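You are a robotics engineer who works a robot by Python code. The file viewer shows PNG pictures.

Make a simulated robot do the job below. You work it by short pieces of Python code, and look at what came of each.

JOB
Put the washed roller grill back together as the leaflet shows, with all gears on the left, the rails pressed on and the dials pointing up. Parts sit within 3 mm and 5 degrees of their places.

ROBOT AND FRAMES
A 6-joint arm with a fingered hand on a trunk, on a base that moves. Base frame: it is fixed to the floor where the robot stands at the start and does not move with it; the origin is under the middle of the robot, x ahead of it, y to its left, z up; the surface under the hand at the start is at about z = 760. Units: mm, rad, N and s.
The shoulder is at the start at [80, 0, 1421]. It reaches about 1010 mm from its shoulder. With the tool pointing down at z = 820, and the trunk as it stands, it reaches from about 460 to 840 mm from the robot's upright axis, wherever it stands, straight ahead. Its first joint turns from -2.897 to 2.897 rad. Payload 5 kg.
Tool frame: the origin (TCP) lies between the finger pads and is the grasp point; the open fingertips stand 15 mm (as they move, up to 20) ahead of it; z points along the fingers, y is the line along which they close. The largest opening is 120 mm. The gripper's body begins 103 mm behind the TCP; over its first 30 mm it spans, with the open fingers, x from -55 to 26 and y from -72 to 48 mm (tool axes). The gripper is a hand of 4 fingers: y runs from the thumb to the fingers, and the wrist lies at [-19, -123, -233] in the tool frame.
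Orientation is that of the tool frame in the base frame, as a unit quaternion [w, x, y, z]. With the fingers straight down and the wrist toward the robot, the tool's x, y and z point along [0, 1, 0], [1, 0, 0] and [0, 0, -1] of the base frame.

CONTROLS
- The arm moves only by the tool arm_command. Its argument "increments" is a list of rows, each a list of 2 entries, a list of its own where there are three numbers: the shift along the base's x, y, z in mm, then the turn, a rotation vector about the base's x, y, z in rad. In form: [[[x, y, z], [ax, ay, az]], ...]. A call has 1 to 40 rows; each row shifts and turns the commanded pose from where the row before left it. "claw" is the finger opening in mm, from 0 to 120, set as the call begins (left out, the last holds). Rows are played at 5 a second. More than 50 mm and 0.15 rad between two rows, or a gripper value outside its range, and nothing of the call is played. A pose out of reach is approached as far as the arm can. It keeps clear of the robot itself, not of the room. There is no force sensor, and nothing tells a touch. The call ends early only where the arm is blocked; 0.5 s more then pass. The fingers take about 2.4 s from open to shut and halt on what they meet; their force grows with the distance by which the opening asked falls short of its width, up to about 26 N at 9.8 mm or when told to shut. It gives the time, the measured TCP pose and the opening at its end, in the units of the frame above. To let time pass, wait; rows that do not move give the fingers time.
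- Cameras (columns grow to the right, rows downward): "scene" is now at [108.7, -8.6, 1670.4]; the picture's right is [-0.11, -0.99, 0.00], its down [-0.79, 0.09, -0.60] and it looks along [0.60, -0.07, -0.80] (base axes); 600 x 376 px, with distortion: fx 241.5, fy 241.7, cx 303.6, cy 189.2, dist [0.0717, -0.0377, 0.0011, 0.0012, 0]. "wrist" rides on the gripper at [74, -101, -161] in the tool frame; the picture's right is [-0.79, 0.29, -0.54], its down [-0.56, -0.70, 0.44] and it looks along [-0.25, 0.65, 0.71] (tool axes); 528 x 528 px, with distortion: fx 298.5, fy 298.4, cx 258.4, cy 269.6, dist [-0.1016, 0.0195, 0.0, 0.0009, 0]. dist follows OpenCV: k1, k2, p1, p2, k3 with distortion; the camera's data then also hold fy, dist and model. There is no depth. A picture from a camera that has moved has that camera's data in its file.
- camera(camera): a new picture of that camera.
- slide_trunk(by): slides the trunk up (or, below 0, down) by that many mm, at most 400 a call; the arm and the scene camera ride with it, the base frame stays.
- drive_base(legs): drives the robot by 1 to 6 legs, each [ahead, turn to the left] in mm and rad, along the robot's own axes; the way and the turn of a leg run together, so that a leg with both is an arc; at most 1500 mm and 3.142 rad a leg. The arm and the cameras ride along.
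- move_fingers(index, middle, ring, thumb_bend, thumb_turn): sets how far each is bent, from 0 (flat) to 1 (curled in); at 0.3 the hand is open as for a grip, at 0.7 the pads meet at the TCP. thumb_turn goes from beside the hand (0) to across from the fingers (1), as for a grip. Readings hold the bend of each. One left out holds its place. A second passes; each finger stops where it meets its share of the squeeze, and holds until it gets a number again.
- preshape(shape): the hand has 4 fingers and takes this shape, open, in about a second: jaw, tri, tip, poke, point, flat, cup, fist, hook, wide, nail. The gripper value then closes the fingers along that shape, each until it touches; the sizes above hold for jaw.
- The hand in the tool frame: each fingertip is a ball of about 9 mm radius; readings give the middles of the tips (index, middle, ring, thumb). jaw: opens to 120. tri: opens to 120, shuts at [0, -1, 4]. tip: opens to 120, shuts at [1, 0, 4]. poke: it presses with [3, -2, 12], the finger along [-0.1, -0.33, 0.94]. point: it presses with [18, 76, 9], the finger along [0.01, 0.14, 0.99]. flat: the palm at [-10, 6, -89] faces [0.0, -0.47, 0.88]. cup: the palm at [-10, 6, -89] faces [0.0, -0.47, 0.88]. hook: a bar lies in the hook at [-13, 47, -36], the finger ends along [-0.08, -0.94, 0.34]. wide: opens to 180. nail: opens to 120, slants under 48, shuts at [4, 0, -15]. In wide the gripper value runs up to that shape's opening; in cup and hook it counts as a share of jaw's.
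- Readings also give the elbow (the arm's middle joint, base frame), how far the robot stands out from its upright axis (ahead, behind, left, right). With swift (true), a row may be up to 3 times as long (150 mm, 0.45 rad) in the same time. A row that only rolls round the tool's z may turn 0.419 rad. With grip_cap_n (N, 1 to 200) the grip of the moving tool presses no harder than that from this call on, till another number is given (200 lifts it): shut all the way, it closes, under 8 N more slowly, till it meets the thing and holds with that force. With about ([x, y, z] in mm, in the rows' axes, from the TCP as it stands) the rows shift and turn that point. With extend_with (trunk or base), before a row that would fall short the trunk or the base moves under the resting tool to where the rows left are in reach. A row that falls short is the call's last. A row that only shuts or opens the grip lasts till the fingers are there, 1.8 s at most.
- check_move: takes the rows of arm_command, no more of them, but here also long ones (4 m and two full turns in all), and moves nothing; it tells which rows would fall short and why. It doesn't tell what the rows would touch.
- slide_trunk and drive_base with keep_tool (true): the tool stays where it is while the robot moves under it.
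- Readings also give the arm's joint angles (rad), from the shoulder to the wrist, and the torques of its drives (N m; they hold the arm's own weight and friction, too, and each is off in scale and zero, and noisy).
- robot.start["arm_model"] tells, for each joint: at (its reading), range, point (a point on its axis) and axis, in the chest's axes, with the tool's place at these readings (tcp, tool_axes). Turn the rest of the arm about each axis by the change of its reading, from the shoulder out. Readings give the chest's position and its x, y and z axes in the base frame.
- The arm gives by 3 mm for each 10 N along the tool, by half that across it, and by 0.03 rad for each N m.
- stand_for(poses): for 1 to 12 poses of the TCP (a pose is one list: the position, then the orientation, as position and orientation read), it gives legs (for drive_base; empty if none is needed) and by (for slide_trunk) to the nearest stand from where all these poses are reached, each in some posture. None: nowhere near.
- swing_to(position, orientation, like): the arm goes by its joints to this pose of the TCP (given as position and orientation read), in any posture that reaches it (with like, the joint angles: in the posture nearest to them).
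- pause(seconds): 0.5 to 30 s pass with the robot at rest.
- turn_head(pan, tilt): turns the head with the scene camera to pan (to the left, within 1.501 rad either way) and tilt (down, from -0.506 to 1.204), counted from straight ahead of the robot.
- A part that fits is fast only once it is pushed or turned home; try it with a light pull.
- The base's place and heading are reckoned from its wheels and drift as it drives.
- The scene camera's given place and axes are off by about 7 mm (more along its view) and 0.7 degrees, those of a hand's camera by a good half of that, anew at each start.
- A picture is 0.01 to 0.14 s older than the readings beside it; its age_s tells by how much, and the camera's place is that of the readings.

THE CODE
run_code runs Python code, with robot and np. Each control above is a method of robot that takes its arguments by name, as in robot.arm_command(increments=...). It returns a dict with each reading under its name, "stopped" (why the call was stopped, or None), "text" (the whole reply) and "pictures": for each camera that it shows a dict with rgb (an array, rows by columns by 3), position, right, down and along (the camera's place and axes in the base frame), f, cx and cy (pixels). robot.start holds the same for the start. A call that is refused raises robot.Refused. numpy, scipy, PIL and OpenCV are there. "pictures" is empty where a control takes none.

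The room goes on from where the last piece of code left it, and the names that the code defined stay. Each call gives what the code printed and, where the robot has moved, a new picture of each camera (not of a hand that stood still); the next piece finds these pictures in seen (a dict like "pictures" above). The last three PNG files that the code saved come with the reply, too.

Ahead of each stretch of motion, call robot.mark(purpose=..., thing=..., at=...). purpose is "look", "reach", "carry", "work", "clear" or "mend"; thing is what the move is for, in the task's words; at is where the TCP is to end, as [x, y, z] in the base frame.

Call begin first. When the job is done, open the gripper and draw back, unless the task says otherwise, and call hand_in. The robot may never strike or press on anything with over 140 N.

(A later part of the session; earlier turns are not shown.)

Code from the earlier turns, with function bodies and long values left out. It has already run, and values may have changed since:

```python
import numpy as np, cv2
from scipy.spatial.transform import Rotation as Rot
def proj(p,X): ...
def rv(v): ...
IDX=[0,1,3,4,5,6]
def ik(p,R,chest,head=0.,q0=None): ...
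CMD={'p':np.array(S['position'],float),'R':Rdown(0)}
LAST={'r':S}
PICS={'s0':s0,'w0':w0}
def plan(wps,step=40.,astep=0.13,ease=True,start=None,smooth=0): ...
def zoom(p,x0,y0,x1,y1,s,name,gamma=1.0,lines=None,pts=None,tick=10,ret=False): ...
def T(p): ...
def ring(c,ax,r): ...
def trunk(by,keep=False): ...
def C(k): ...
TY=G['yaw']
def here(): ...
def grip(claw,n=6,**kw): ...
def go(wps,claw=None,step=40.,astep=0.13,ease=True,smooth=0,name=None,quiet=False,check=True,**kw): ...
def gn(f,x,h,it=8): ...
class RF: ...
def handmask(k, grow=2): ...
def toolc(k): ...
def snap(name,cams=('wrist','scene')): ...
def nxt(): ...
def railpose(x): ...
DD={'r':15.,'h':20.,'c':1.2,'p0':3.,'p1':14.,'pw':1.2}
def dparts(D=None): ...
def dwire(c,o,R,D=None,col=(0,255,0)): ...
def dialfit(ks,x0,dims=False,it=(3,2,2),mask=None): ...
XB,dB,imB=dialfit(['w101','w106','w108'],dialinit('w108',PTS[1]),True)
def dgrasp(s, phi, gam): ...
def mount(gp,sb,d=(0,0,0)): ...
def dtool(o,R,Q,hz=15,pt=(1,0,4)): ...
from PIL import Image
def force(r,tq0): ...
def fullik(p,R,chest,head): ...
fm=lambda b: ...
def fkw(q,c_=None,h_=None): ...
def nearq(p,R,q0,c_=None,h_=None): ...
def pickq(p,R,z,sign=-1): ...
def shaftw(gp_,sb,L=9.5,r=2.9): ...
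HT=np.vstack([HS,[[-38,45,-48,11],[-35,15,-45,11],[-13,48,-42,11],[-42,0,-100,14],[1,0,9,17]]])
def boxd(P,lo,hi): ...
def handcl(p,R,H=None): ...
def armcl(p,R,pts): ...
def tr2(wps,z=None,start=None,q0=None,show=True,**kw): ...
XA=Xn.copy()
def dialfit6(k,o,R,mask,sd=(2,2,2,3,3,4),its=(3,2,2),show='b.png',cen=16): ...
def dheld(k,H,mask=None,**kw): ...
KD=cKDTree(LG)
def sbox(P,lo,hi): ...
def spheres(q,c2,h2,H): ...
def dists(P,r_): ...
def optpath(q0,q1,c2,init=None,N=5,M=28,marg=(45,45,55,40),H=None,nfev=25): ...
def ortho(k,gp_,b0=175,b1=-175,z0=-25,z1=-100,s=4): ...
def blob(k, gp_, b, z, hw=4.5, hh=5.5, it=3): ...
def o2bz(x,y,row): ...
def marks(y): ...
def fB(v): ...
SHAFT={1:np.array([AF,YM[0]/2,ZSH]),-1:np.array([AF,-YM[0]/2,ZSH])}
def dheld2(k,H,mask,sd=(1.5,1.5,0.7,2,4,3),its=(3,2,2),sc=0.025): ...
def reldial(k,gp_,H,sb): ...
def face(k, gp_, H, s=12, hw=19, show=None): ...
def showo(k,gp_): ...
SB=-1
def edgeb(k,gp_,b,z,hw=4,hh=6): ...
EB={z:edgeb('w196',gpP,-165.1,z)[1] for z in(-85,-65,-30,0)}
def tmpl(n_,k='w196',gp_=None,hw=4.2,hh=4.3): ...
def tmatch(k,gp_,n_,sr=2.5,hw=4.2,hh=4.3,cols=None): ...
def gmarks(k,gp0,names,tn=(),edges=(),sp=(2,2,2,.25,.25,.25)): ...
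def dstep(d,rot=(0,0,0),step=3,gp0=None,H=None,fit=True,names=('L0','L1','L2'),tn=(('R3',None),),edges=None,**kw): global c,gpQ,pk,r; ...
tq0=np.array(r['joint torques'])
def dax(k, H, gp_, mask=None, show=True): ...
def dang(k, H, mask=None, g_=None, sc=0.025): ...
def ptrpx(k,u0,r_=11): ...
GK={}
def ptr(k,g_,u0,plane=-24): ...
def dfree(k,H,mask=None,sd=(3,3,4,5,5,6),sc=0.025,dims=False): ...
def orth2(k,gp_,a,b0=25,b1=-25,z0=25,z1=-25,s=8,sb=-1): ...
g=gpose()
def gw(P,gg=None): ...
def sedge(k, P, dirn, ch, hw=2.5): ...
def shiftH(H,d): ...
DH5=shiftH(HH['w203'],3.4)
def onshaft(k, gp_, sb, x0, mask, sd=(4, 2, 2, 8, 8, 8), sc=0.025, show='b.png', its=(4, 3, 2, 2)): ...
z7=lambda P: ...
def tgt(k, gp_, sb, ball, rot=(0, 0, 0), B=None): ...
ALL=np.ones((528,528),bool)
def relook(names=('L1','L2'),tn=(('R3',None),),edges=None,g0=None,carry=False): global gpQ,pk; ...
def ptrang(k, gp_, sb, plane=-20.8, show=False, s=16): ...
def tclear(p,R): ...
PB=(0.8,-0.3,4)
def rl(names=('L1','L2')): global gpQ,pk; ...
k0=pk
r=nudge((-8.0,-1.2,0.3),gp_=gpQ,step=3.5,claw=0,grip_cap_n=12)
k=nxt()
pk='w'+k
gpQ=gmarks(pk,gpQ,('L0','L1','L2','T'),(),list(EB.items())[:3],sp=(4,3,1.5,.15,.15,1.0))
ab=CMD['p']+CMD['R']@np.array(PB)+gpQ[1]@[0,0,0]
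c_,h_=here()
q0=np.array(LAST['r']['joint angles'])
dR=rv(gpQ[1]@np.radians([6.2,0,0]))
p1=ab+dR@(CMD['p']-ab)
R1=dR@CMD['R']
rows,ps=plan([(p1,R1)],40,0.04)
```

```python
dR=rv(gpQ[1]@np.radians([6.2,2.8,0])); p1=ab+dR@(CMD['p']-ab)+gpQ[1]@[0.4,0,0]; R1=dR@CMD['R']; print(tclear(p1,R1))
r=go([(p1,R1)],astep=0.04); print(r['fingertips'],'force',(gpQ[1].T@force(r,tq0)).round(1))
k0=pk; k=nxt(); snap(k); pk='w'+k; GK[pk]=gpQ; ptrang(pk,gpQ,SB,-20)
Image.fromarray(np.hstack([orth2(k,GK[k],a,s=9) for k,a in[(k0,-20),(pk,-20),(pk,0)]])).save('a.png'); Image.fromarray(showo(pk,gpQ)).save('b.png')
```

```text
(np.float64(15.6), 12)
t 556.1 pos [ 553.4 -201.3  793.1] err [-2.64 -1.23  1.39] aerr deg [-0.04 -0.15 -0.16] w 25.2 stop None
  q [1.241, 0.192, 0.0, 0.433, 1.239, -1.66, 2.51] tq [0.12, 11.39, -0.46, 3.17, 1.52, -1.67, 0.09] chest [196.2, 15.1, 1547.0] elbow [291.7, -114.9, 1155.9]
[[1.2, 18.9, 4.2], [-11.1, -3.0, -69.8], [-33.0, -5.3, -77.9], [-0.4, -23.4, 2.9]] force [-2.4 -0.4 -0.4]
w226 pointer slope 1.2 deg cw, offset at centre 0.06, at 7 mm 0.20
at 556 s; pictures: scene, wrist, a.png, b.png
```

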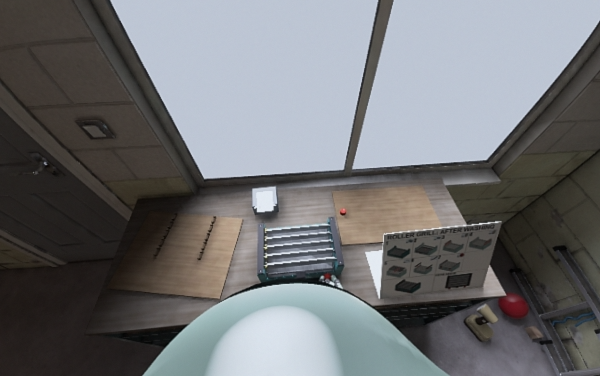

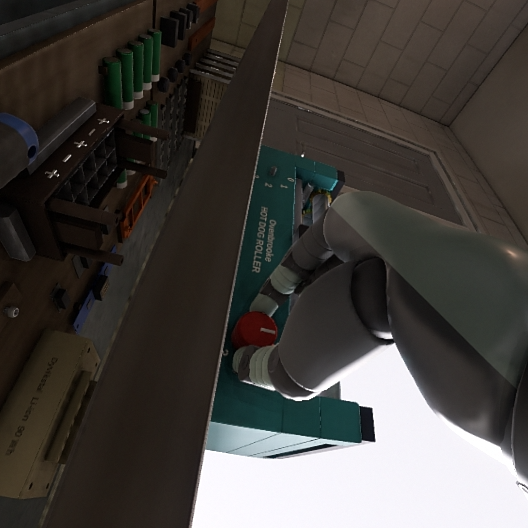

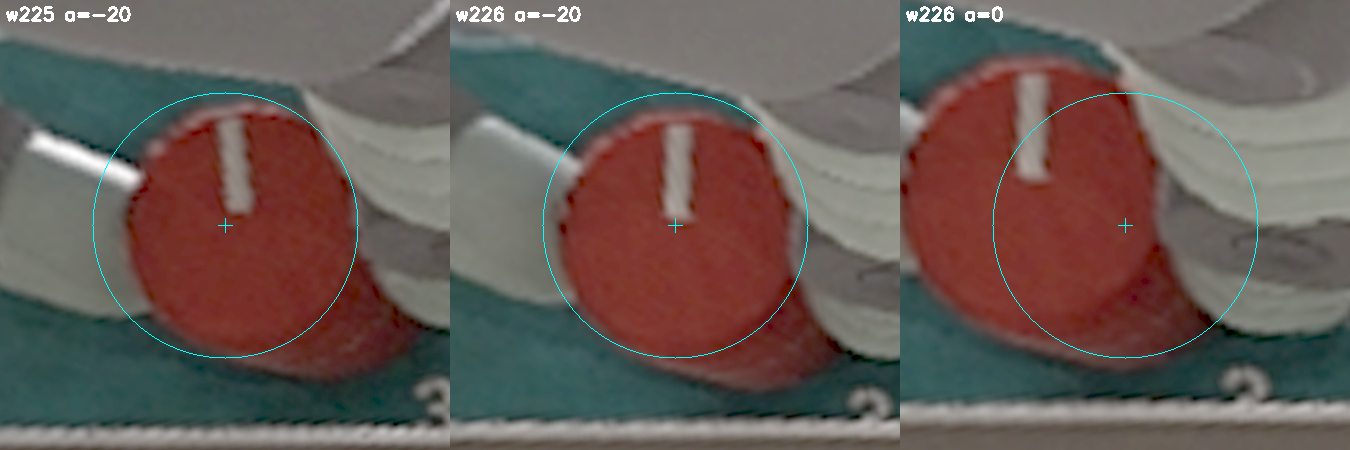

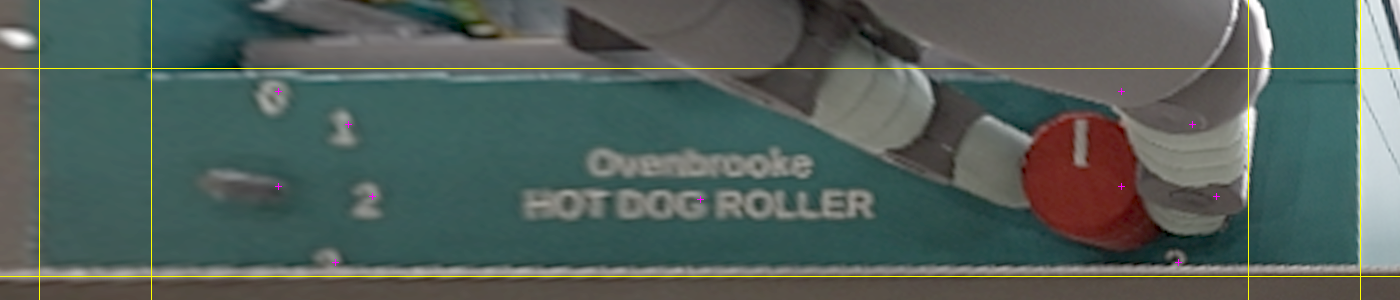

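```python
robot.mark(purpose='clear',thing='dial 1',at=(CMD['p']+gpQ[1]@[-40,0,15]).round(1).tolist())
r=grip(46,1); print('force',(gpQ[1].T@force(r,tq0)).round(1))
k0=pk; k=nxt(); snap(k); pk='w'+k
gpQ=gmarks(pk,gpQ,('L1','L2','T'),(),list(EB.items())[:3],sp=(2,2,1.5,.15,.15,.4)); GK[pk]=gpQ; ptrang(pk,gpQ,SB,-20)
Image.fromarray(np.hstack([orth2(k,GK[k],a,s=9) for k,a in[(k0,-20),(pk,-20),(pk,0)]])).save('a.png')
```

```text
t 557.8 pos [ 552.8 -200.4  794.5] err [-3.24 -0.33  2.79] aerr deg [ 0.   -0.08 -0.  ] w 51.7 stop None
  q [1.241, 0.192, 0.0, 0.435, 1.234, -1.663, 2.51] tq [-0.11, 11.29, -0.25, 3.14, 1.82, -1.97, 0.11] chest [195.7, 14.7, 1546.8] elbow [291.7, -114.9, 1155.9]
  tips [[-0.5, 36.2, 4.2], [-10.8, -3.0, -55.8], [-33.2, -8.1, -67.0], [0.3, -32.7, 2.8]] bend [0.52, 0.93, 0.95, 0.54, 1.0]
force [-3.4 -0.9 -1.7]
grill dx [-0.92  0.2  -0.97 -0.05 -0.   -0.32] res [-0.3 -0.1  0.6 -0.2 -0.4  0.7 -0.1 -0.2  0.1] sd [0.82 0.25 0.33]
w227 pointer slope 2.3 deg cw, offset at centre 2.24, at 7 mm 2.53
at 558 s; pictures: scene, wrist, a.png
```

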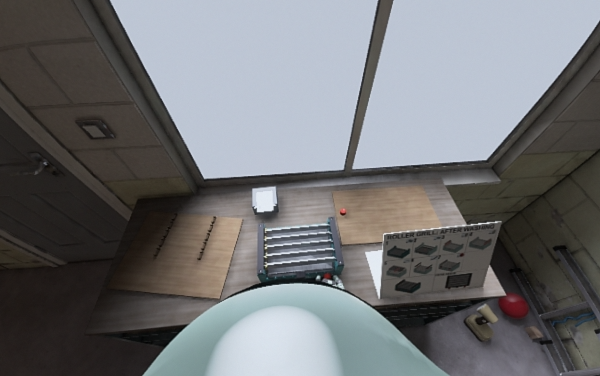

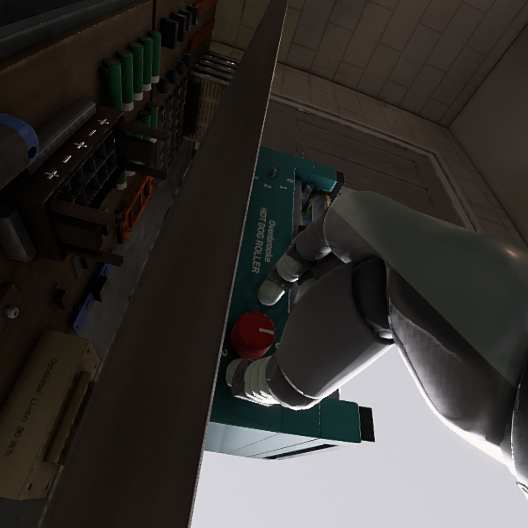

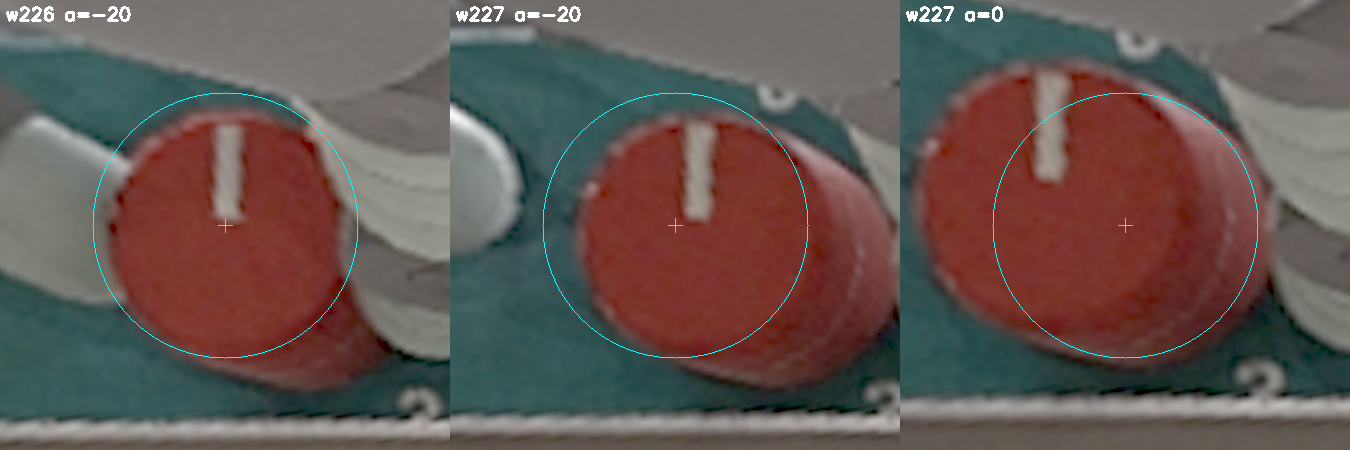

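```python
print(XA,XB,KD if np.size(KD)<40 else '')
```

```text
[ 889.96 -430.43  154.54   -1.4 ] [ 825.77 -399.34  -39.36    0.21]
at 558 s; pictures: none, as the robot has not moved
```

```python
Rg=gpQ[1]; R_un=PICS['w215']['cmd'][1]; p_un=PICS['w215']['cmd'][0]+Rg@[2,0,0]
W_=[(CMD['p']+Rg@[-22,0,0.5],CMD['R']),(CMD['p']+Rg@[-32,0,16],rv(Rg@np.radians([-5,0,3]))@CMD['R']),(p_un,R_un)]
robot.mark(purpose='clear',thing='dial 1',at=p_un.round(1).tolist())
r=go(W_,step=16,astep=0.08,smooth=1)
k=nxt(); snap(k); pk='w'+k
Image.fromarray(showo(pk,gpQ)).save('b.png')
```

```text
t 559.6 pos [ 511.7 -190.9  842.1] err [-0.78 -0.36  3.13] aerr deg [ 0.34  0.19 -0.03] w 48.7 stop None
  q [1.351, -0.021, 0.0, 0.998, 1.086, -1.892, 2.578] tq [0.63, 7.95, -0.19, 5.0, 1.44, -1.39, 0.2] chest [196.5, 15.1, 1546.8] elbow [273.2, -28.1, 1140.0]
at 560 s; pictures: scene, wrist, b.png
```

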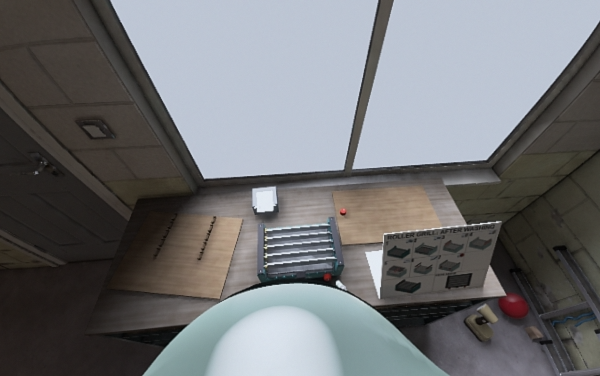

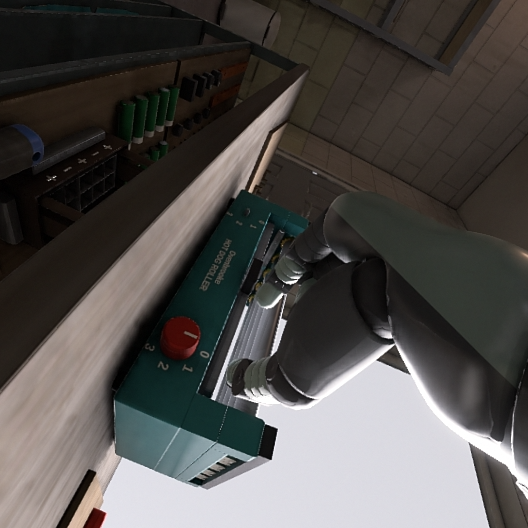

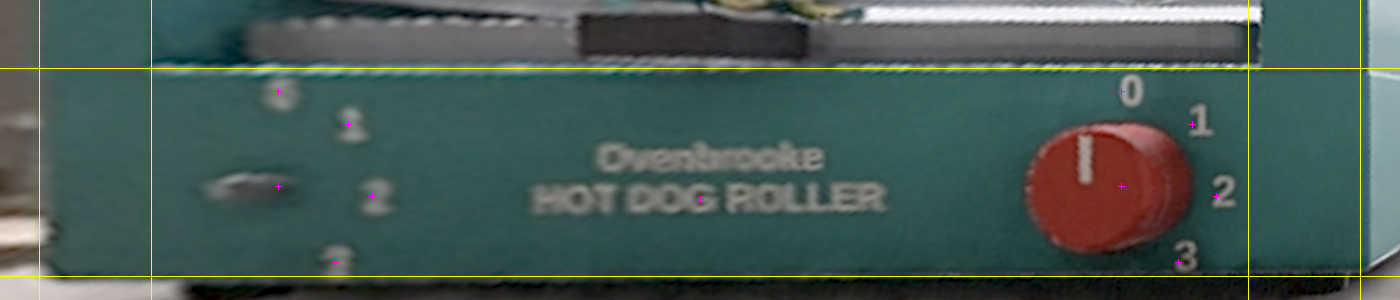

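```python
for _ in range(2): gpQ=gmarks(pk,gpQ,('L0','L1','L2','R0','R1','R2','T'),(('R3',None),),list(EB.items())[:3],sp=(4,4,2,.3,.4,1.0))
GK[pk]=gpQ; kA=pk
for sb in(-1,1): print('grill vs gpose',sb,(g[1].T@(gpQ[0]+gpQ[1]@SHAFT[sb]-g[0]-g[1]@SHAFT[sb])).round(2))
print(np.degrees(g[1].T@Rot.from_matrix(gpQ[1]@g[1].T).as_rotvec()).round(2))
g215=GK['w215']
for _ in range(2): g215=gmarks('w215',g215,('L0','L1','L2','R0','R1','R2','T'),(('R3',None),),list(EB.items())[:3],sp=(4,4,2,.3,.4,1.0))
for sb in(-1,1): print('w215 grill vs gpose',sb,(g[1].T@(g215[0]+g215[1]@SHAFT[sb]-g[0]-g[1]@SHAFT[sb])).round(2))
print(np.degrees(g[1].T@Rot.from_matrix(g215[1]@g[1].T).as_rotvec()).round(2))
ptrang(pk,gpQ,SB,-20); ptrang('w215',g215,SB,-20)
Image.fromarray(np.vstack([np.hstack([orth2(k,gg,a,s=10) for a in(0,-20)]) for k,gg in[(pk,gpQ),('w215',g215)]])).save('a.png')
```

```text
R3 [-2.    1.7   0.95] grill dx [ 1.94 -0.97  1.3  -0.1  -0.09  0.64] res [-9.8 -2.1  5.5  1.8  4.8  1.2 -5.5 -4.1  3.7  0.9  0.8  0.9  3.1 -1.3 -0.6  0.6  1.1  0.8  0.9] sd [0.52 0.26 0.06]
R3 [0.1  0.1  0.95] grill dx [ 0.01 -0.01  0.03  0.   -0.09  0.  ] res [-10.2  -2.2   5.7   1.8   4.9   1.3  -5.8  -4.2   4.    1.    1.    1.2   3.4  -1.5  -1.    0.7   0.7   0.9   0.9] sd [0.52 0.26 0.06]
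grill vs gpose -1 [ 3.95 -0.33  2.06]
grill vs gpose 1 [ 1.59 -0.34  2.31]
[ 0.07 -0.61  0.64]
R3 [0.   0.1  0.97] grill dx [ 0.37  0.21 -0.01  0.18 -0.36  0.1 ] res [-7.  -1.9  3.8  1.7  3.4  0.8 -5.2 -2.7  3.9  1.4  0.7  0.3  2.5 -1.1 -0.6 -0.2  1.3  0.7  0.1] sd [0.52 0.27 0.06]
R3 [0.   0.1  0.97] grill dx [ 0.11  0.05 -0.    0.01 -0.2   0.02] res [-7.2 -2.   4.   1.7  3.5  1.  -5.2 -2.9  3.9  1.2  0.7  0.4  2.5 -1.  -0.8  0.   1.2  0.6  0.3] sd [0.52 0.27 0.06]
w215 grill vs gpose -1 [-2.88  3.    0.91]
w215 grill vs gpose 1 [-1.92  3.    1.34]
[ 0.12 -0.33 -0.26]
w228 pointer slope -0.4 deg cw, offset at centre 0.92, at 7 mm 0.87
w215 pointer slope -12.0 deg cw, offset at centre 0.54, at 7 mm -0.95
at 560 s; pictures: a.png
```

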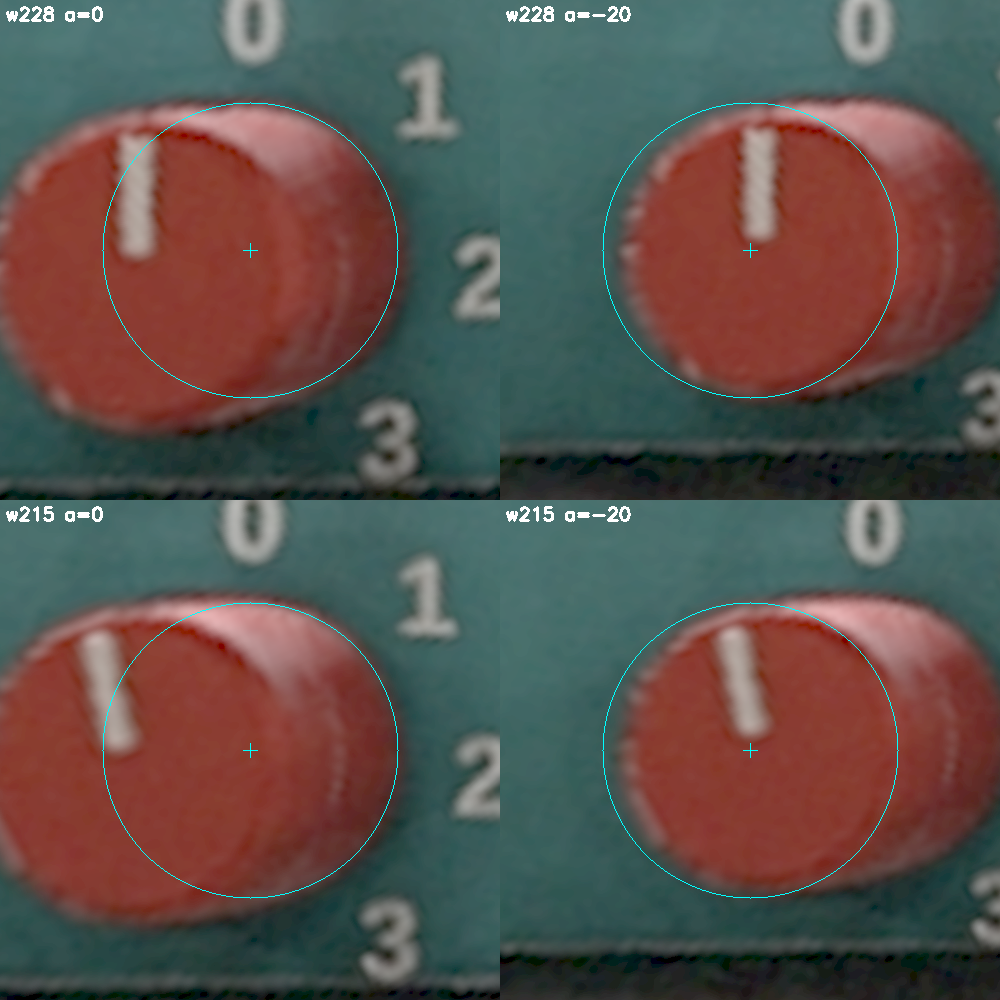

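```python
gpG=gpQ; c_,h_=here()
print(HT)
oB,RB=railpose(XB); print(T(oB))
for phi,gam in[(21,20),(25,20),(21,10),(21,0),(25,30)]:
    Qg=dgrasp(-1,phi,gam); p,R=dtool(oB,RB,Qg,hz=15.5,pt=(0.8,0,4)); om,Rm=mount(gpG,1); pm,Rmt=dtool(om,Rm,Qg,hz=15.5,pt=(0.8,0,4))
    print('phi,gam',phi,gam,'handcl pick',handcl(p,R).round(0),'mount',handcl(pm,Rmt).round(0),tclear(pm,Rmt))
    for z in(1150,1200,1250):
        c2=c_.copy(); c2[2]=z; print('  pick',z,[(q[IDX].round(2).tolist(),armcl(p,R,pts).round(0).tolist()) for q,pts in fullik(p,R,c2,h_) if q[5]<0])
    for z in(1430,1480,1530):
        c2=c_.copy(); c2[2]=z; print('  mount',z,[(q[IDX].round(2).tolist(),armcl(pm,Rmt,pts).round(0).tolist()) for q,pts in fullik(pm,Rmt,c2,h_) if q[5]<0])
```

```text
[[   1.    24.     5.     9.5]
 [   8.    25.    19.     1. ]
 [  -6.    25.    19.     1. ]
 [   3.    32.   -12.    10. ]
 [   6.    48.   -34.    11. ]
 [  10.    45.   -82.    14. ]
 [ -11.    -5.   -56.    10. ]
 [ -12.    15.   -45.    11. ]
 [ -33.    -8.   -64.    10. ]
 [ -33.    12.   -52.    11. ]
 [ -40.    40.   -88.    16. ]
 [   0.   -25.     4.    10. ]
 [   7.   -26.    18.     1. ]
 [  -7.   -26.    18.     1. ]
 [   0.   -36.   -19.    11. ]
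 [   0.   -42.   -52.    15. ]
 [   3.   -35.   -88.    25. ]
 [ -42.   -55.  -118.    18. ]
 [ -42.    30.  -118.    18. ]
 [  10.    30.  -118.    18. ]
 [  10.   -55.  -118.    18. ]
 [  74.  -101.  -161.    22. ]
 [  40.   -90.  -175.    12. ]
 [ -19.  -100.  -195.    38. ]
 [ -38.    45.   -48.    11. ]
 [ -35.    15.   -45.    11. ]
 [ -13.    48.   -42.    11. ]
 [ -42.     0.  -100.    14. ]
 [   1.     0.     9.    17. ]]
[ 897.91 -187.44  765.81]
phi,gam 21 20 handcl pick [ 86.   2. 225.] mount [ -8.  13. 341.] (np.float64(12.7), 17)
  pick 1150 [([0.23, 1.09, 0.63, -0.73, -1.91, 1.16], [34.0, 148.0, 181.0])]
  pick 1200 [([0.23, 1.11, 0.44, -0.7, -1.79, 1.28], [72.0, 148.0, 181.0])]
  pick 1250 []
  mount 1430 [([-1.16, -0.18, 1.2, -1.34, -1.83, -3.04], [117.0, 35.0, 370.0])]
  mount 1480 [([-1.16, -0.07, 0.88, -1.29, -1.78, -2.84], [117.0, 35.0, 370.0])]
  mount 1530 []
phi,gam 25 20 handcl pick [ 89.   2. 229.] mount [ -8.  13. 342.] (np.float64(12.8), 13)
  pick 1150 []
  pick 1200 []
  pick 1250 []
  mount 1430 [([-1.15, -0.19, 1.26, -1.3, -1.83, -3.12], [114.0, 40.0, 373.0])]
  mount 1480 [([-1.15, -0.09, 0.97, -1.26, -1.78, -2.94], [114.0, 40.0, 373.0])]
  mount 1530 [([-1.15, 0.11, 0.48, -1.21, -1.68, -2.65], [114.0, 40.0, 373.0])]
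phi,gam 21 10 handcl pick [ 93.   2. 221.] mount [ -8.  10. 342.] (np.float64(13.9), 9)
  pick 1150 []
  pick 1200 []
  pick 1250 []
  mount 1430 [([-1.15, -0.23, 1.32, -1.27, -1.77, -2.96], [116.0, 45.0, 368.0])]
  mount 1480 [([-1.15, -0.14, 1.06, -1.24, -1.71, -2.79], [116.0, 45.0, 368.0])]
  mount 1530 [([-1.15, 0.02, 0.66, -1.22, -1.63, -2.57], [116.0, 45.0, 368.0])]
phi,gam 21 0 handcl pick [ 89.   2. 218.] mount [ -8.   5. 341.] (np.float64(11.6), 9)
  pick 1150 []
  pick 1200 []
  pick 1250 []
  mount 1430 [([-1.13, -0.28, 1.44, -1.2, -1.69, -2.89], [115.0, 55.0, 364.0])]
  mount 1480 [([-1.13, -0.21, 1.2, -1.19, -1.63, -2.74], [115.0, 55.0, 364.0])]
  mount 1530 [([-1.13, -0.09, 0.89, -1.18, -1.56, -2.55], [115.0, 55.0, 364.0])]
phi,gam 25 30 handcl pick [ 85.   2. 235.] mount [ -8.  10. 343.] (np.float64(9.7), 13)
  pick 1150 [([0.21, 1.05, 0.71, -0.78, -1.88, 0.97], [21.0, 144.0, 188.0])]
  pick 1200 [([0.21, 1.05, 0.56, -0.75, -1.77, 1.07], [55.0, 144.0, 187.0])]
  pick 1250 []
  mount 1430 [([-1.15, -0.14, 1.12, -1.37, -1.89, 3.1], [114.0, 29.0, 376.0])]
  mount 1480 [([-1.15, -0.0, 0.76, -1.31, -1.84, -2.96], [114.0, 29.0, 376.0])]
  mount 1530 []
at 560 s; pictures: none, as the robot has not moved
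```

```python
Qg=dgrasp(-1,21,20); PG=(0.8,0,4); pP,RP=dtool(oB,RB,Qg,hz=15.5,pt=PG); c_,h_=here(); ZP=1180
pA=pP+np.array([0,0,40.]); qA=pickq(pA,RP,ZP); print(qA.round(2),pickq(pP,RP,ZP).round(2))
q0=nearq(CMD['p'],CMD['R'],np.array(LAST['r']['joint angles'])); print(q0.round(2))
QS=optpath(q0,qA,c_)
WP=[fkw(q,c_,h_) for q in QS]; WP[-1]=(pA+[0,0,c_[2]-ZP],RP)
tr2(WP,step=48,astep=0.145)
rows,ps=plan(WP,48,0.145); print(len(rows)); print(robot.check_move(increments=rows[:40])['text'][:400])
```

```text
[ 0.23  1.1   0.    0.65 -0.73 -1.93  1.15] [ 0.23  1.09  0.    0.54 -0.71 -1.85  1.23]
[ 1.35 -0.02  0.    0.98  1.08 -1.88  2.56]
cost 22.7
[539. -63. 840.] [ 1.35 -0.04  1.05  1.04 -1.89  2.54] lim 0.12 dq 0.05 hand [ 31.  62. 119.] arm [136. 123. 111.]
[531. -67. 843.] [ 1.34 -0.07  1.17  0.96 -1.9   2.49] lim 0.11 dq 0.12 hand [ 38.  65. 123.] arm [140. 139. 115.]
[524. -71. 848.] [ 1.33 -0.1   1.29  0.88 -1.91  2.44] lim 0.10 dq 0.12 hand [ 45.  68. 128.] arm [145. 156. 120.]
[517. -77. 855.] [ 1.31 -0.13  1.41  0.81 -1.91  2.39] lim 0.10 dq 0.11 hand [ 50.  72. 133.] arm [151. 174. 127.]
[513. -83. 864.] [ 1.29 -0.15  1.51  0.74 -1.92  2.34] lim 0.09 dq 0.11 hand [ 54.  79. 135.] arm [157. 193. 134.]
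[511. -88. 874.] [ 1.25 -0.17  1.61  0.67 -1.92  2.29] lim 0.09 dq 0.10 hand [ 54.  87. 135.] arm [163. 211. 138.]
[513. -93. 886.] [ 1.21 -0.18  1.7   0.6  -1.92  2.23] lim 0.09 dq 0.09 hand [ 53.  97. 135.] arm [168. 229. 138.]
[518. -97. 899.] [ 1.15 -0.19  1.78  0.54 -1.92  2.18] lim 0.09 dq 0.08 hand [ 49. 109. 136.] arm [174. 247. 135.]
[ 525. -101.  912.] [ 1.09 -0.19  1.85  0.48 -1.92  2.13] lim 0.09 dq 0.07 hand [ 48. 121. 135.] arm [180. 265. 130.]
[ 536. -104.  926.] [ 1.03 -0.18  1.91  0.43 -1.92  2.08] lim 0.09 dq 0.07 hand [ 45. 135. 130.] arm [187. 283. 122.]
[ 549. -108.  941.] [ 0.96 -0.17  1.96  0.36 -1.91  2.03] lim 0.10 dq 0.07 hand [ 44. 149. 121.] arm [195. 302. 113.]
[ 564. -111.  956.] [ 0.88 -0.15  2.    0.3  -1.91  1.98] lim 0.10 dq 0.07 hand [ 45. 164. 116.] arm [205. 320. 108.]
[ 582. -114.  970.] [ 0.81 -0.12  2.03  0.23 -1.92  1.92] lim 0.09 dq 0.08 hand [ 50. 180. 109.] arm [216. 338. 108.]
[ 604. -118.  985.] [ 0.73 -0.08  2.05  0.16 -1.92  1.87] lim 0.09 dq 0.08 hand [ 64. 195.  93.] arm [228. 352.  97.]
[ 630. -122. 1000.] [ 0.66 -0.03  2.05  0.08 -1.92  1.8 ] lim 0.09 dq 0.08 hand [ 79. 210.  77.] arm [242. 353.  85.]
[ 660. -128. 1015.] [ 0.58  0.04  2.03 -0.   -1.92  1.73] lim 0.09 dq 0.09 hand [ 94. 225.  55.] arm [258. 354.  77.]
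[ 694. -135. 1030.] [ 0.51  0.12  1.97 -0.1  -1.92  1.65] lim 0.09 dq 0.09 hand [111. 241.  52.] arm [254. 351.  79.]
[ 733. -145. 1045.] [ 0.45  0.22  1.88 -0.2  -1.91  1.56] lim 0.10 dq 0.10 hand [130. 257.  66.] arm [251. 351.  95.]
[ 774. -156. 1060.] [ 0.39  0.35  1.75 -0.31 -1.91  1.47] lim 0.10 dq 0.13 hand [149. 274.  91.] arm [258. 362. 125.]
[ 813. -169. 1077.] [ 0.34  0.48  1.58 -0.41 -1.9   1.39] lim 0.11 dq 0.17 hand [168. 293. 134.] arm [268. 386. 165.]
[ 847. -179. 1097.] [ 0.31  0.63  1.38 -0.51 -1.9   1.31] lim 0.11 dq 0.20 hand [194. 313. 181.] arm [293. 421. 208.]
[ 874. -185. 1122.] [ 0.28  0.78  1.15 -0.59 -1.91  1.25] lim 0.10 dq 0.23 hand [225. 338. 227.] arm [334. 466. 253.]
[ 891. -188. 1153.] [ 0.25  0.93  0.91 -0.67 -1.92  1.19] lim 0.09 dq 0.24 hand [259. 369. 259.] arm [386. 517. 294.]
[ 897. -188. 1180.] [ 0.24  1.05  0.73 -0.72 -1.93  1.16] lim 0.08 dq 0.18 hand [286. 397. 277.] arm [420. 545. 323.]
[ 899. -187. 1192.] [ 0.23  1.1   0.65 -0.73 -1.93  1.15] lim 0.08 dq 0.08 hand [297. 408. 284.] arm [435. 554. 334.]
25
every row is in reach
fingertips at the last pose, as now bent (base frame): [[812.0, -430.0, 1189.0], [835.0, -399.0, 1250.0], [820.0, -390.0, 1266.0], [835.0, -368.0, 1191.0]]
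at 560 s; pictures: scene, wrist
```

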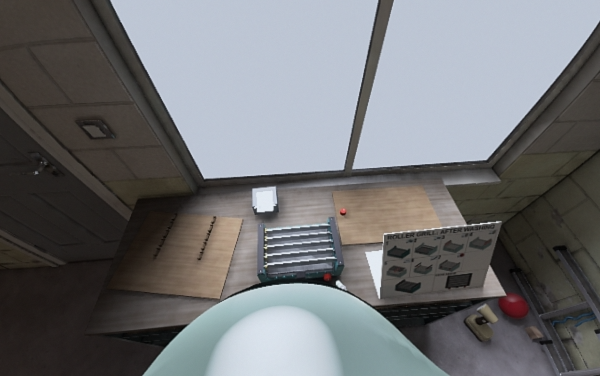

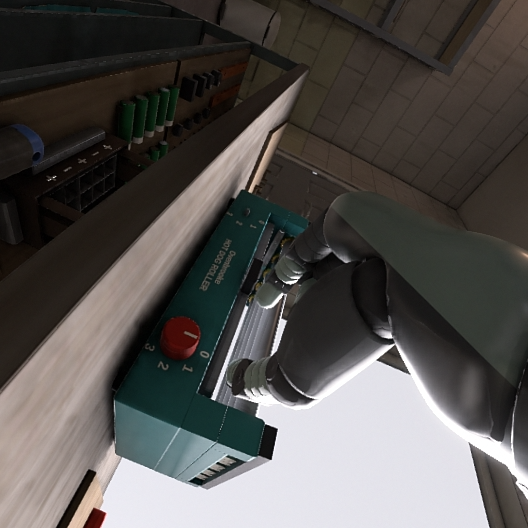

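```python
robot.mark(purpose='reach',thing='dial 2',at=pP.round(1).tolist())
r=go(WP,claw=43,step=48,astep=0.145,check=False)
z_now=r['chest position'][2]; by=pA[2]+3-CMD['p'][2]; print(z_now,by)
assert abs(by+363)<15 and np.linalg.norm(np.array(r['position'])-CMD['p'])<8
r=trunk(by); k=nxt(); snap(k); pk='w'+k; print(r['fingertips'],T(np.array(r['position'])))
```

```text
t 565.2 pos [ 823.6 -400.3 1193.4] err [-2.82 -0.73  1.27] aerr deg [ 0.03  0.04 -0.09] w 44.7 stop None
  q [0.232, 1.096, 0.0, 0.653, -0.737, -1.936, 1.143] tq [0.43, 31.38, -0.32, 8.21, -1.36, -0.3, 0.28] chest [196.5, 14.8, 1546.8] elbow [617.8, -163.6, 1394.5]
1546.8 -363.79999999999995
t 569.9 pos [ 824.5 -402.2  830.6] err [-1.92 -2.63  2.17] aerr deg [ 0.12  0.03 -0.22] w 44.7 stop None
  q [0.232, 1.096, 0.0, 0.656, -0.737, -1.937, 1.141] tq [1.0, 31.42, 0.01, 7.88, -1.33, -0.15, 0.25] chest [197.5, 15.5, 1183.1] elbow [617.6, -163.1, 1030.0]
[[0.4, 29.4, 4.9], [-10.7, -4.8, -55.1], [-33.2, -9.1, -63.8], [-0.3, -32.4, 3.3]] [ 897.37 -190.52  830.6 ]
at 570 s; pictures: scene, wrist
```

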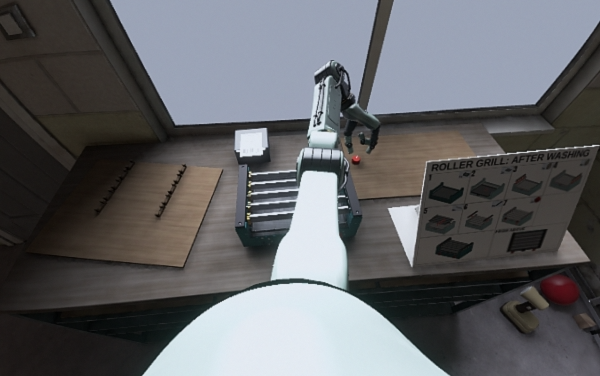

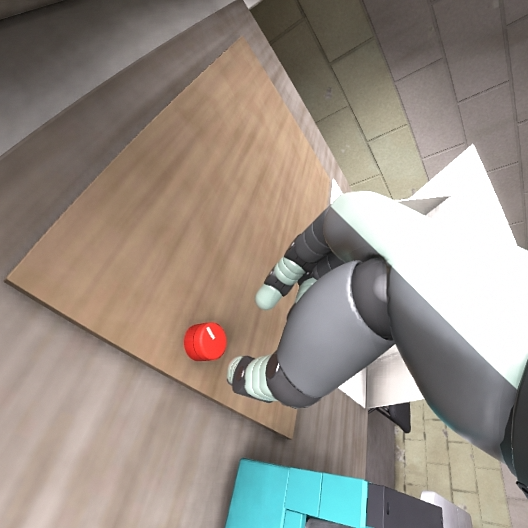

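```python
XB2,_,im=dialfit([pk],XB,mask=ALL); 
ims=[]
for k in('w193','w194','w195','w218'):
    c=C(k); pt,Rt=toolc(k); print(k,'TCP z',pt[2].round(1),'cmd',PICS[k]['cmd'][0].round(1),'read',PICS[k]['rd']['position'],'chest',PICS[k]['rd']['chest position'],'q',PICS[k]['rd']['joint angles'])
    ims.append(zoom(c,215,295,290,365,9,'',0.7 if k!='w218' else .45,ret=True))
    for x in range(0,675,45): cv2.line(ims[-1],(x,0),(x,8),(255,255,255),1); cv2.line(ims[-1],(0,x),(8,x),(255,255,255),1)
Image.fromarray(np.vstack([np.hstack(ims[:2]),np.hstack(ims[2:])])).save('a.png'); Image.fromarray(im).save('b.png')
```

```text
[-2.66  1.71  1.37 -1.78] T [ 894.9 -186.4  764. ] pointer -24.0
w193 TCP z 785.5 cmd [ 885.8 -423.5  789.5] read [888.0, -428.3, 784.3] chest [196.0, 15.5, 1329.9] q [0.237, 0.846, 0.0, 0.595, -0.679, -1.281, 1.806]
w194 TCP z 785.3 cmd [ 885.8 -423.5  789.5] read [887.6, -428.4, 784.0] chest [196.0, 15.4, 1329.9] q [0.237, 0.846, 0.0, 0.593, -0.679, -1.281, 1.806]
w195 TCP z 809.5 cmd [ 885.8 -423.5  814.1] read [888.9, -427.5, 808.0] chest [196.1, 14.8, 1354.5] q [0.237, 0.848, 0.0, 0.592, -0.681, -1.281, 1.808]
w218 TCP z 794.1 cmd [ 548.  -197.2  791.8] read [546.8, -197.7, 793.8] chest [196.4, 14.1, 1545.6] q [1.26, 0.049, 0.0, 0.717, 1.21, -1.649, 2.471]
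at 570 s; pictures: a.png, b.png
```

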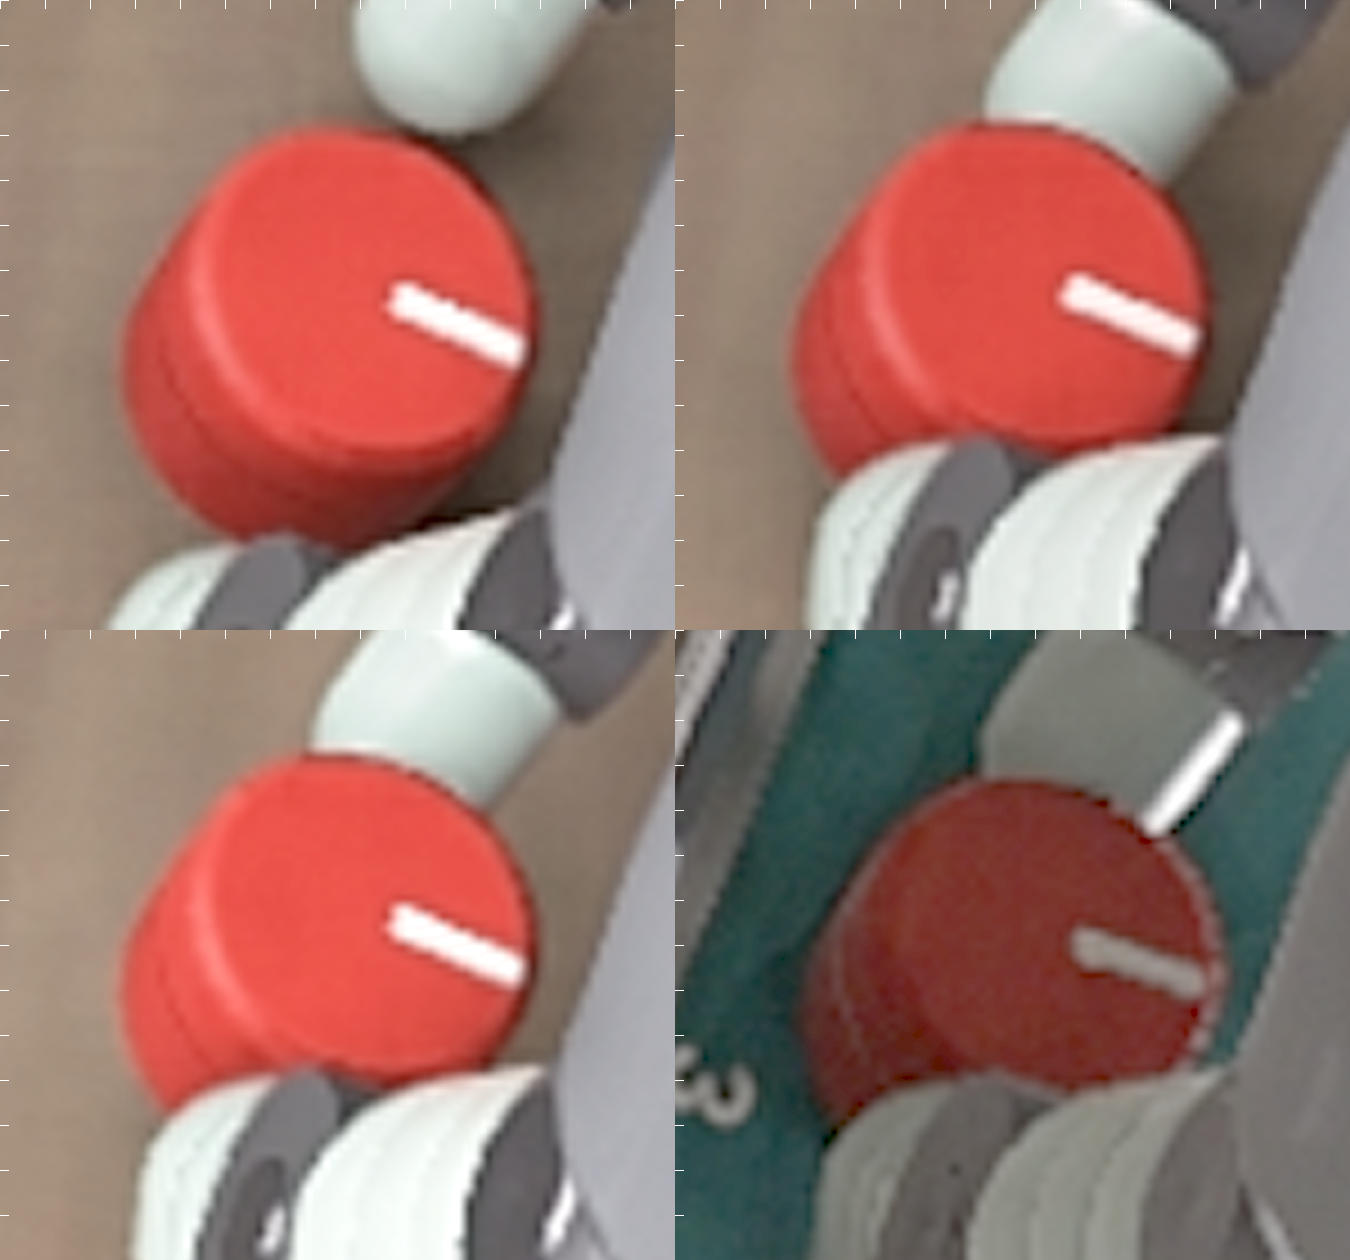

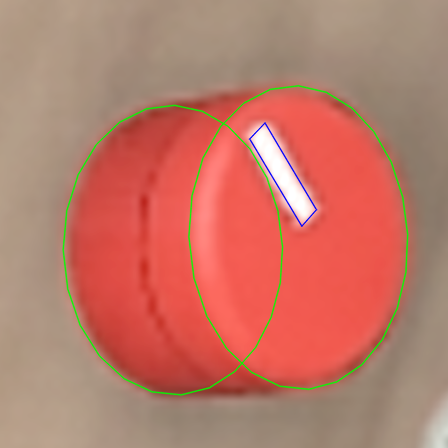

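```python
DD0=dict(DD)
for q_ in DD: DD[q_]=DD0[q_]*0.977
def dmat(k,x0,mask,sdz=6,sc=0.04):
    c=C(k); o,R=railpose(x0); u=proj(c,np.vstack([ring(o,[0,0,1],15),ring(o+[0,0,20],[0,0,1],15)])); F=RF(c,[*(u.min(0)-8),*(u.max(0)+9)],mask,ss=5,sig=2)
    v=o+[0,0,12]-c['position']; v/=-v[2]; tr_=lambda x:x0+np.r_[x[0]-v[0]*x[3],x[1]-v[1]*x[3],x[2],x[3]]
    g_=lambda x:[(*railpose(tr_(x)),dparts(),0)]; sd=np.array([5,5,20,sdz]); h=np.array([.2,.2,1.5,1.0]); x=np.zeros(4); f=lambda x:np.r_[F.res(g_(x),sc=sc)*0.3,x/sd]
    for r_ in(3,2,2): F.band(g_(x),r=r_); x,cs=gn(f,x,h,4)
    X=tr_(x); o,R=railpose(X); pt,Rt=toolc(k); print(k,'X',X.round(2),'pointer',round(X[2]-np.degrees(TY),1),'pinch over base %.1f'%((pt+Rt@[0.8,0,4]-o)[2]),'axis at pinch level in tool',(Rt.T@(o+[0,0,(pt+Rt@[0.8,0,4]-o)[2]]-pt)).round(2))
    m=u.mean(0); return X,zoom(c,m[0]-30,m[1]-30,m[0]+30,m[1]+30,8,'',0.7,lines=dwire(c,o,R),ret=True)
ims=[]
for k,x0,m in[('w192',XA,handmask('w192',3)),('w193',XA,handmask('w193',3)),(pk,XB2,ALL)]:
    X,im=dmat(k,np.array(x0),m); ims.append(im[:480,:480])
XB3=X; Image.fromarray(np.hstack(ims)).save('a.png')
H218=(DH5[0]+[-3,0,4],DH5[1])
for k in('w218','w219','w222'):
    H,x=dfree(k,H218); print(k,H[0].round(2),x.round(1)); reldial(k,GK[k],H,-1)
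```

```text
w192 X [ 890.31 -428.95  156.16    2.3 ] pointer 170.2 pinch over base 22.1 axis at pinch level in tool [ 1.97 -0.17  4.29]
w193 X [ 890.31 -429.72  155.09    2.35] pointer 169.1 pinch over base 13.9 axis at pinch level in tool [1.63 0.11 4.21]
w229 X [ 826.09 -396.7   -38.74    2.05] pointer -24.7 pinch over base 58.2 axis at pinch level in tool [ 1.23 -4.46  3.83]
w218 [ 2.56  0.69 15.41] [ 0.6 -0.2 -0.8  5.1  4.2  9. ]
dial back rel. shaft foot (a,b,z) [-3.32  1.19 -4.29] rot about a,b,z [-5.67  3.5   4.01]
w219 [-2.45  0.07 16.99] [3.9 1.4 1.9 2.9 1.2 5.7]
dial back rel. shaft foot (a,b,z) [ 1.62  0.49 -0.21] rot about a,b,z [1.41 0.6  1.85]
w222 [-1.94  1.47 16.79] [3.5 0.4 2.  4.8 1.3 6.6]
dial back rel. shaft foot (a,b,z) [ 1.63  1.65 -0.02] rot about a,b,z [0.58 0.66 3.55]
at 570 s; pictures: a.png
```

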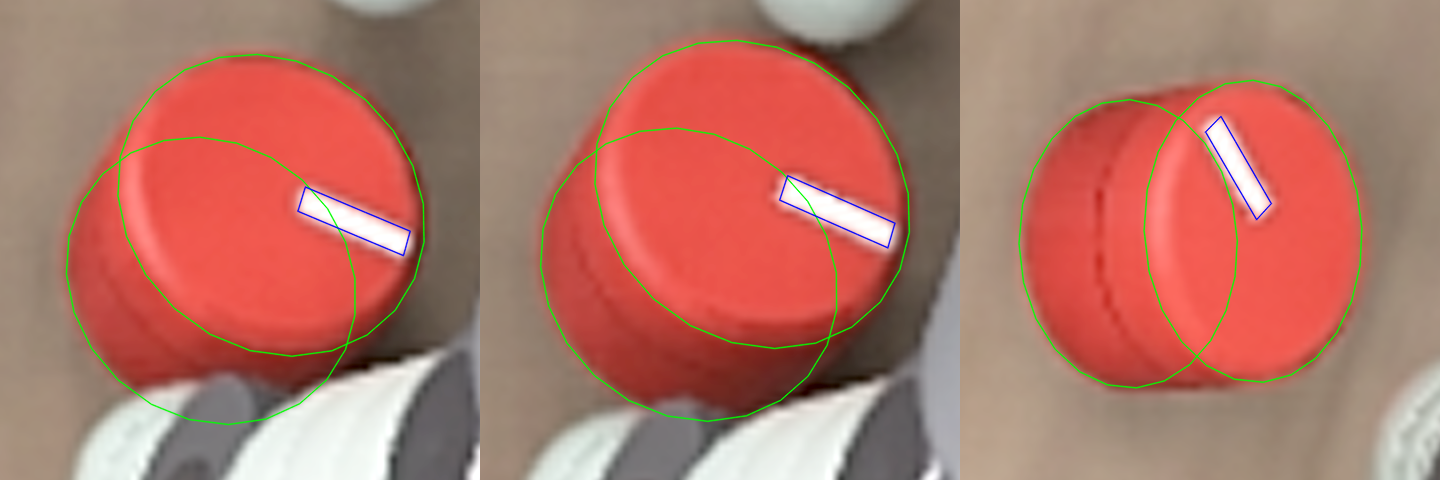

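```python
oB,RB=railpose(XB3); PG=(0.8,0.2,4); pw_,Rw_=dtool(oB,RB,Qg,hz=14.5,pt=PG); pt,Rt=toolc(pk); p0,R0=PICS[pk]['cmd']
pc_,Rc_=p0+(pw_-pt),Rw_@Rt.T@R0; print((pc_-p0).round(1),np.degrees(Rot.from_matrix(Rc_@R0.T).as_rotvec()).round(1)); c_,h_=here()
W_=[(pc_+[0,0,16],Rc_),(pc_,Rc_)]; tr2(W_,step=14)
robot.mark(purpose='reach',thing='dial 2',at=pc_.round(1).tolist())
r=go(W_,step=14,smooth=1,check=False); k=nxt(); snap(k); pk='w'+k
XB4,im=dmat(pk,XB3,handmask(pk,3)); Image.fromarray(im).save('a.png')
```

```text
[  2.    4.2 -43.7] [-0.  -0.   0.9]
[ 899. -186.  822.] [ 0.23  1.09  0.65 -0.73 -1.92  1.15] lim 0.09 dq 0.01 hand [ 89.  38. 235.] arm [ 67. 184. 181.]
[ 899. -184.  810.] [ 0.23  1.08  0.63 -0.73 -1.9   1.17] lim 0.11 dq 0.02 hand [ 88.  26. 233.] arm [ 61. 172. 182.]
[ 900. -183.  798.] [ 0.22  1.07  0.61 -0.72 -1.88  1.18] lim 0.13 dq 0.02 hand [ 88.  14. 231.] arm [ 55. 160. 183.]
[ 900. -183.  788.] [ 0.22  1.07  0.58 -0.71 -1.86  1.2 ] lim 0.15 dq 0.03 hand [ 86.   5. 229.] arm [ 53. 151. 183.]
[ 900. -183.  785.] [ 0.22  1.08  0.57 -0.71 -1.85  1.21] lim 0.16 dq 0.01 hand [ 85.   1. 228.] arm [ 52. 147. 183.]
t 571.2 pos [ 826.6 -396.6  785. ] err [-1.82 -1.28  0.26] aerr deg [ 0.06  0.14 -0.3 ] w 44.7 stop None
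  q [0.225, 1.086, 0.0, 0.55, -0.712, -1.845, 1.216] tq [1.12, 31.29, -0.08, 8.53, -1.39, -0.39, 0.2] chest [197.5, 15.5, 1183.1] elbow [616.4, -159.5, 1027.2]
w230 X [ 825.31 -397.07  -38.75    1.44] pointer -24.7 pinch over base 14.7 axis at pinch level in tool [0.33 0.53 4.18]
at 571 s; pictures: scene, wrist, a.png
```

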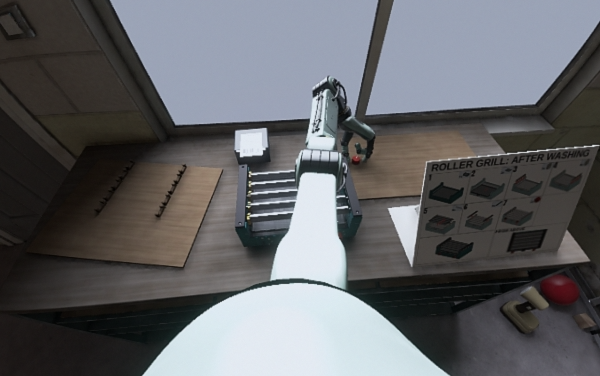

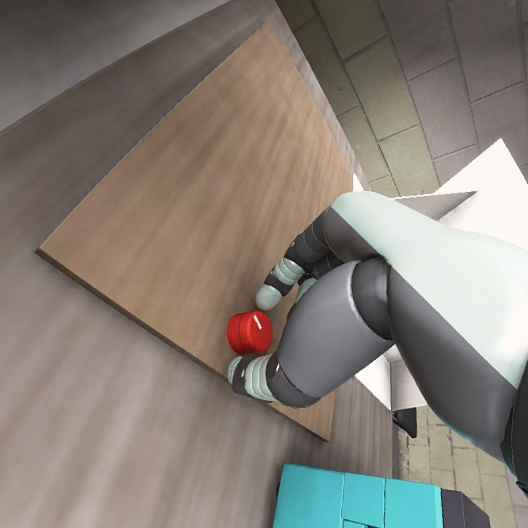

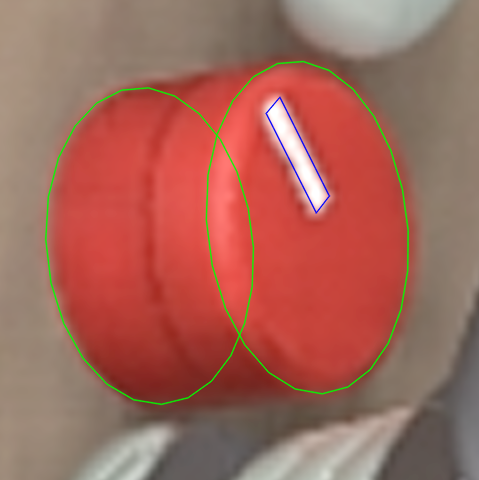

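```python
r=grip(0,1,grip_cap_n=11); k=nxt(); snap(k); pk='w'+k
pt,Rt=toolc('w230'); o,R=railpose(XB4); HB0=(Rt.T@(o-pt),Rt.T@R); print(HB0[0].round(2))
c=C(pk); pt,Rt=toolc(pk); zoom(c,205,285,295,375,10,'a.png',0.7,lines=dwire(c,pt+Rt@HB0[0],Rt@HB0[1]))
```

```text
t 572.9 pos [ 826.4 -396.7  785.3] err [-2.02 -1.38  0.56] aerr deg [ 0.06  0.14 -0.3 ] w 26.3 stop None
  q [0.225, 1.084, 0.0, 0.552, -0.712, -1.847, 1.215] tq [0.72, 31.67, -0.22, 7.9, -1.44, -0.3, 0.23] chest [197.3, 15.6, 1183.1] elbow [616.4, -159.5, 1027.2]
  tips [[2.7, 19.5, 4.9], [-11.0, -4.5, -60.9], [-32.7, -8.3, -69.4], [-0.4, -22.6, 3.9]] bend [0.62, 0.96, 0.98, 0.61, 1.0]
[ 5.67  0.51 17.89]
at 573 s; pictures: scene, wrist, a.png
```

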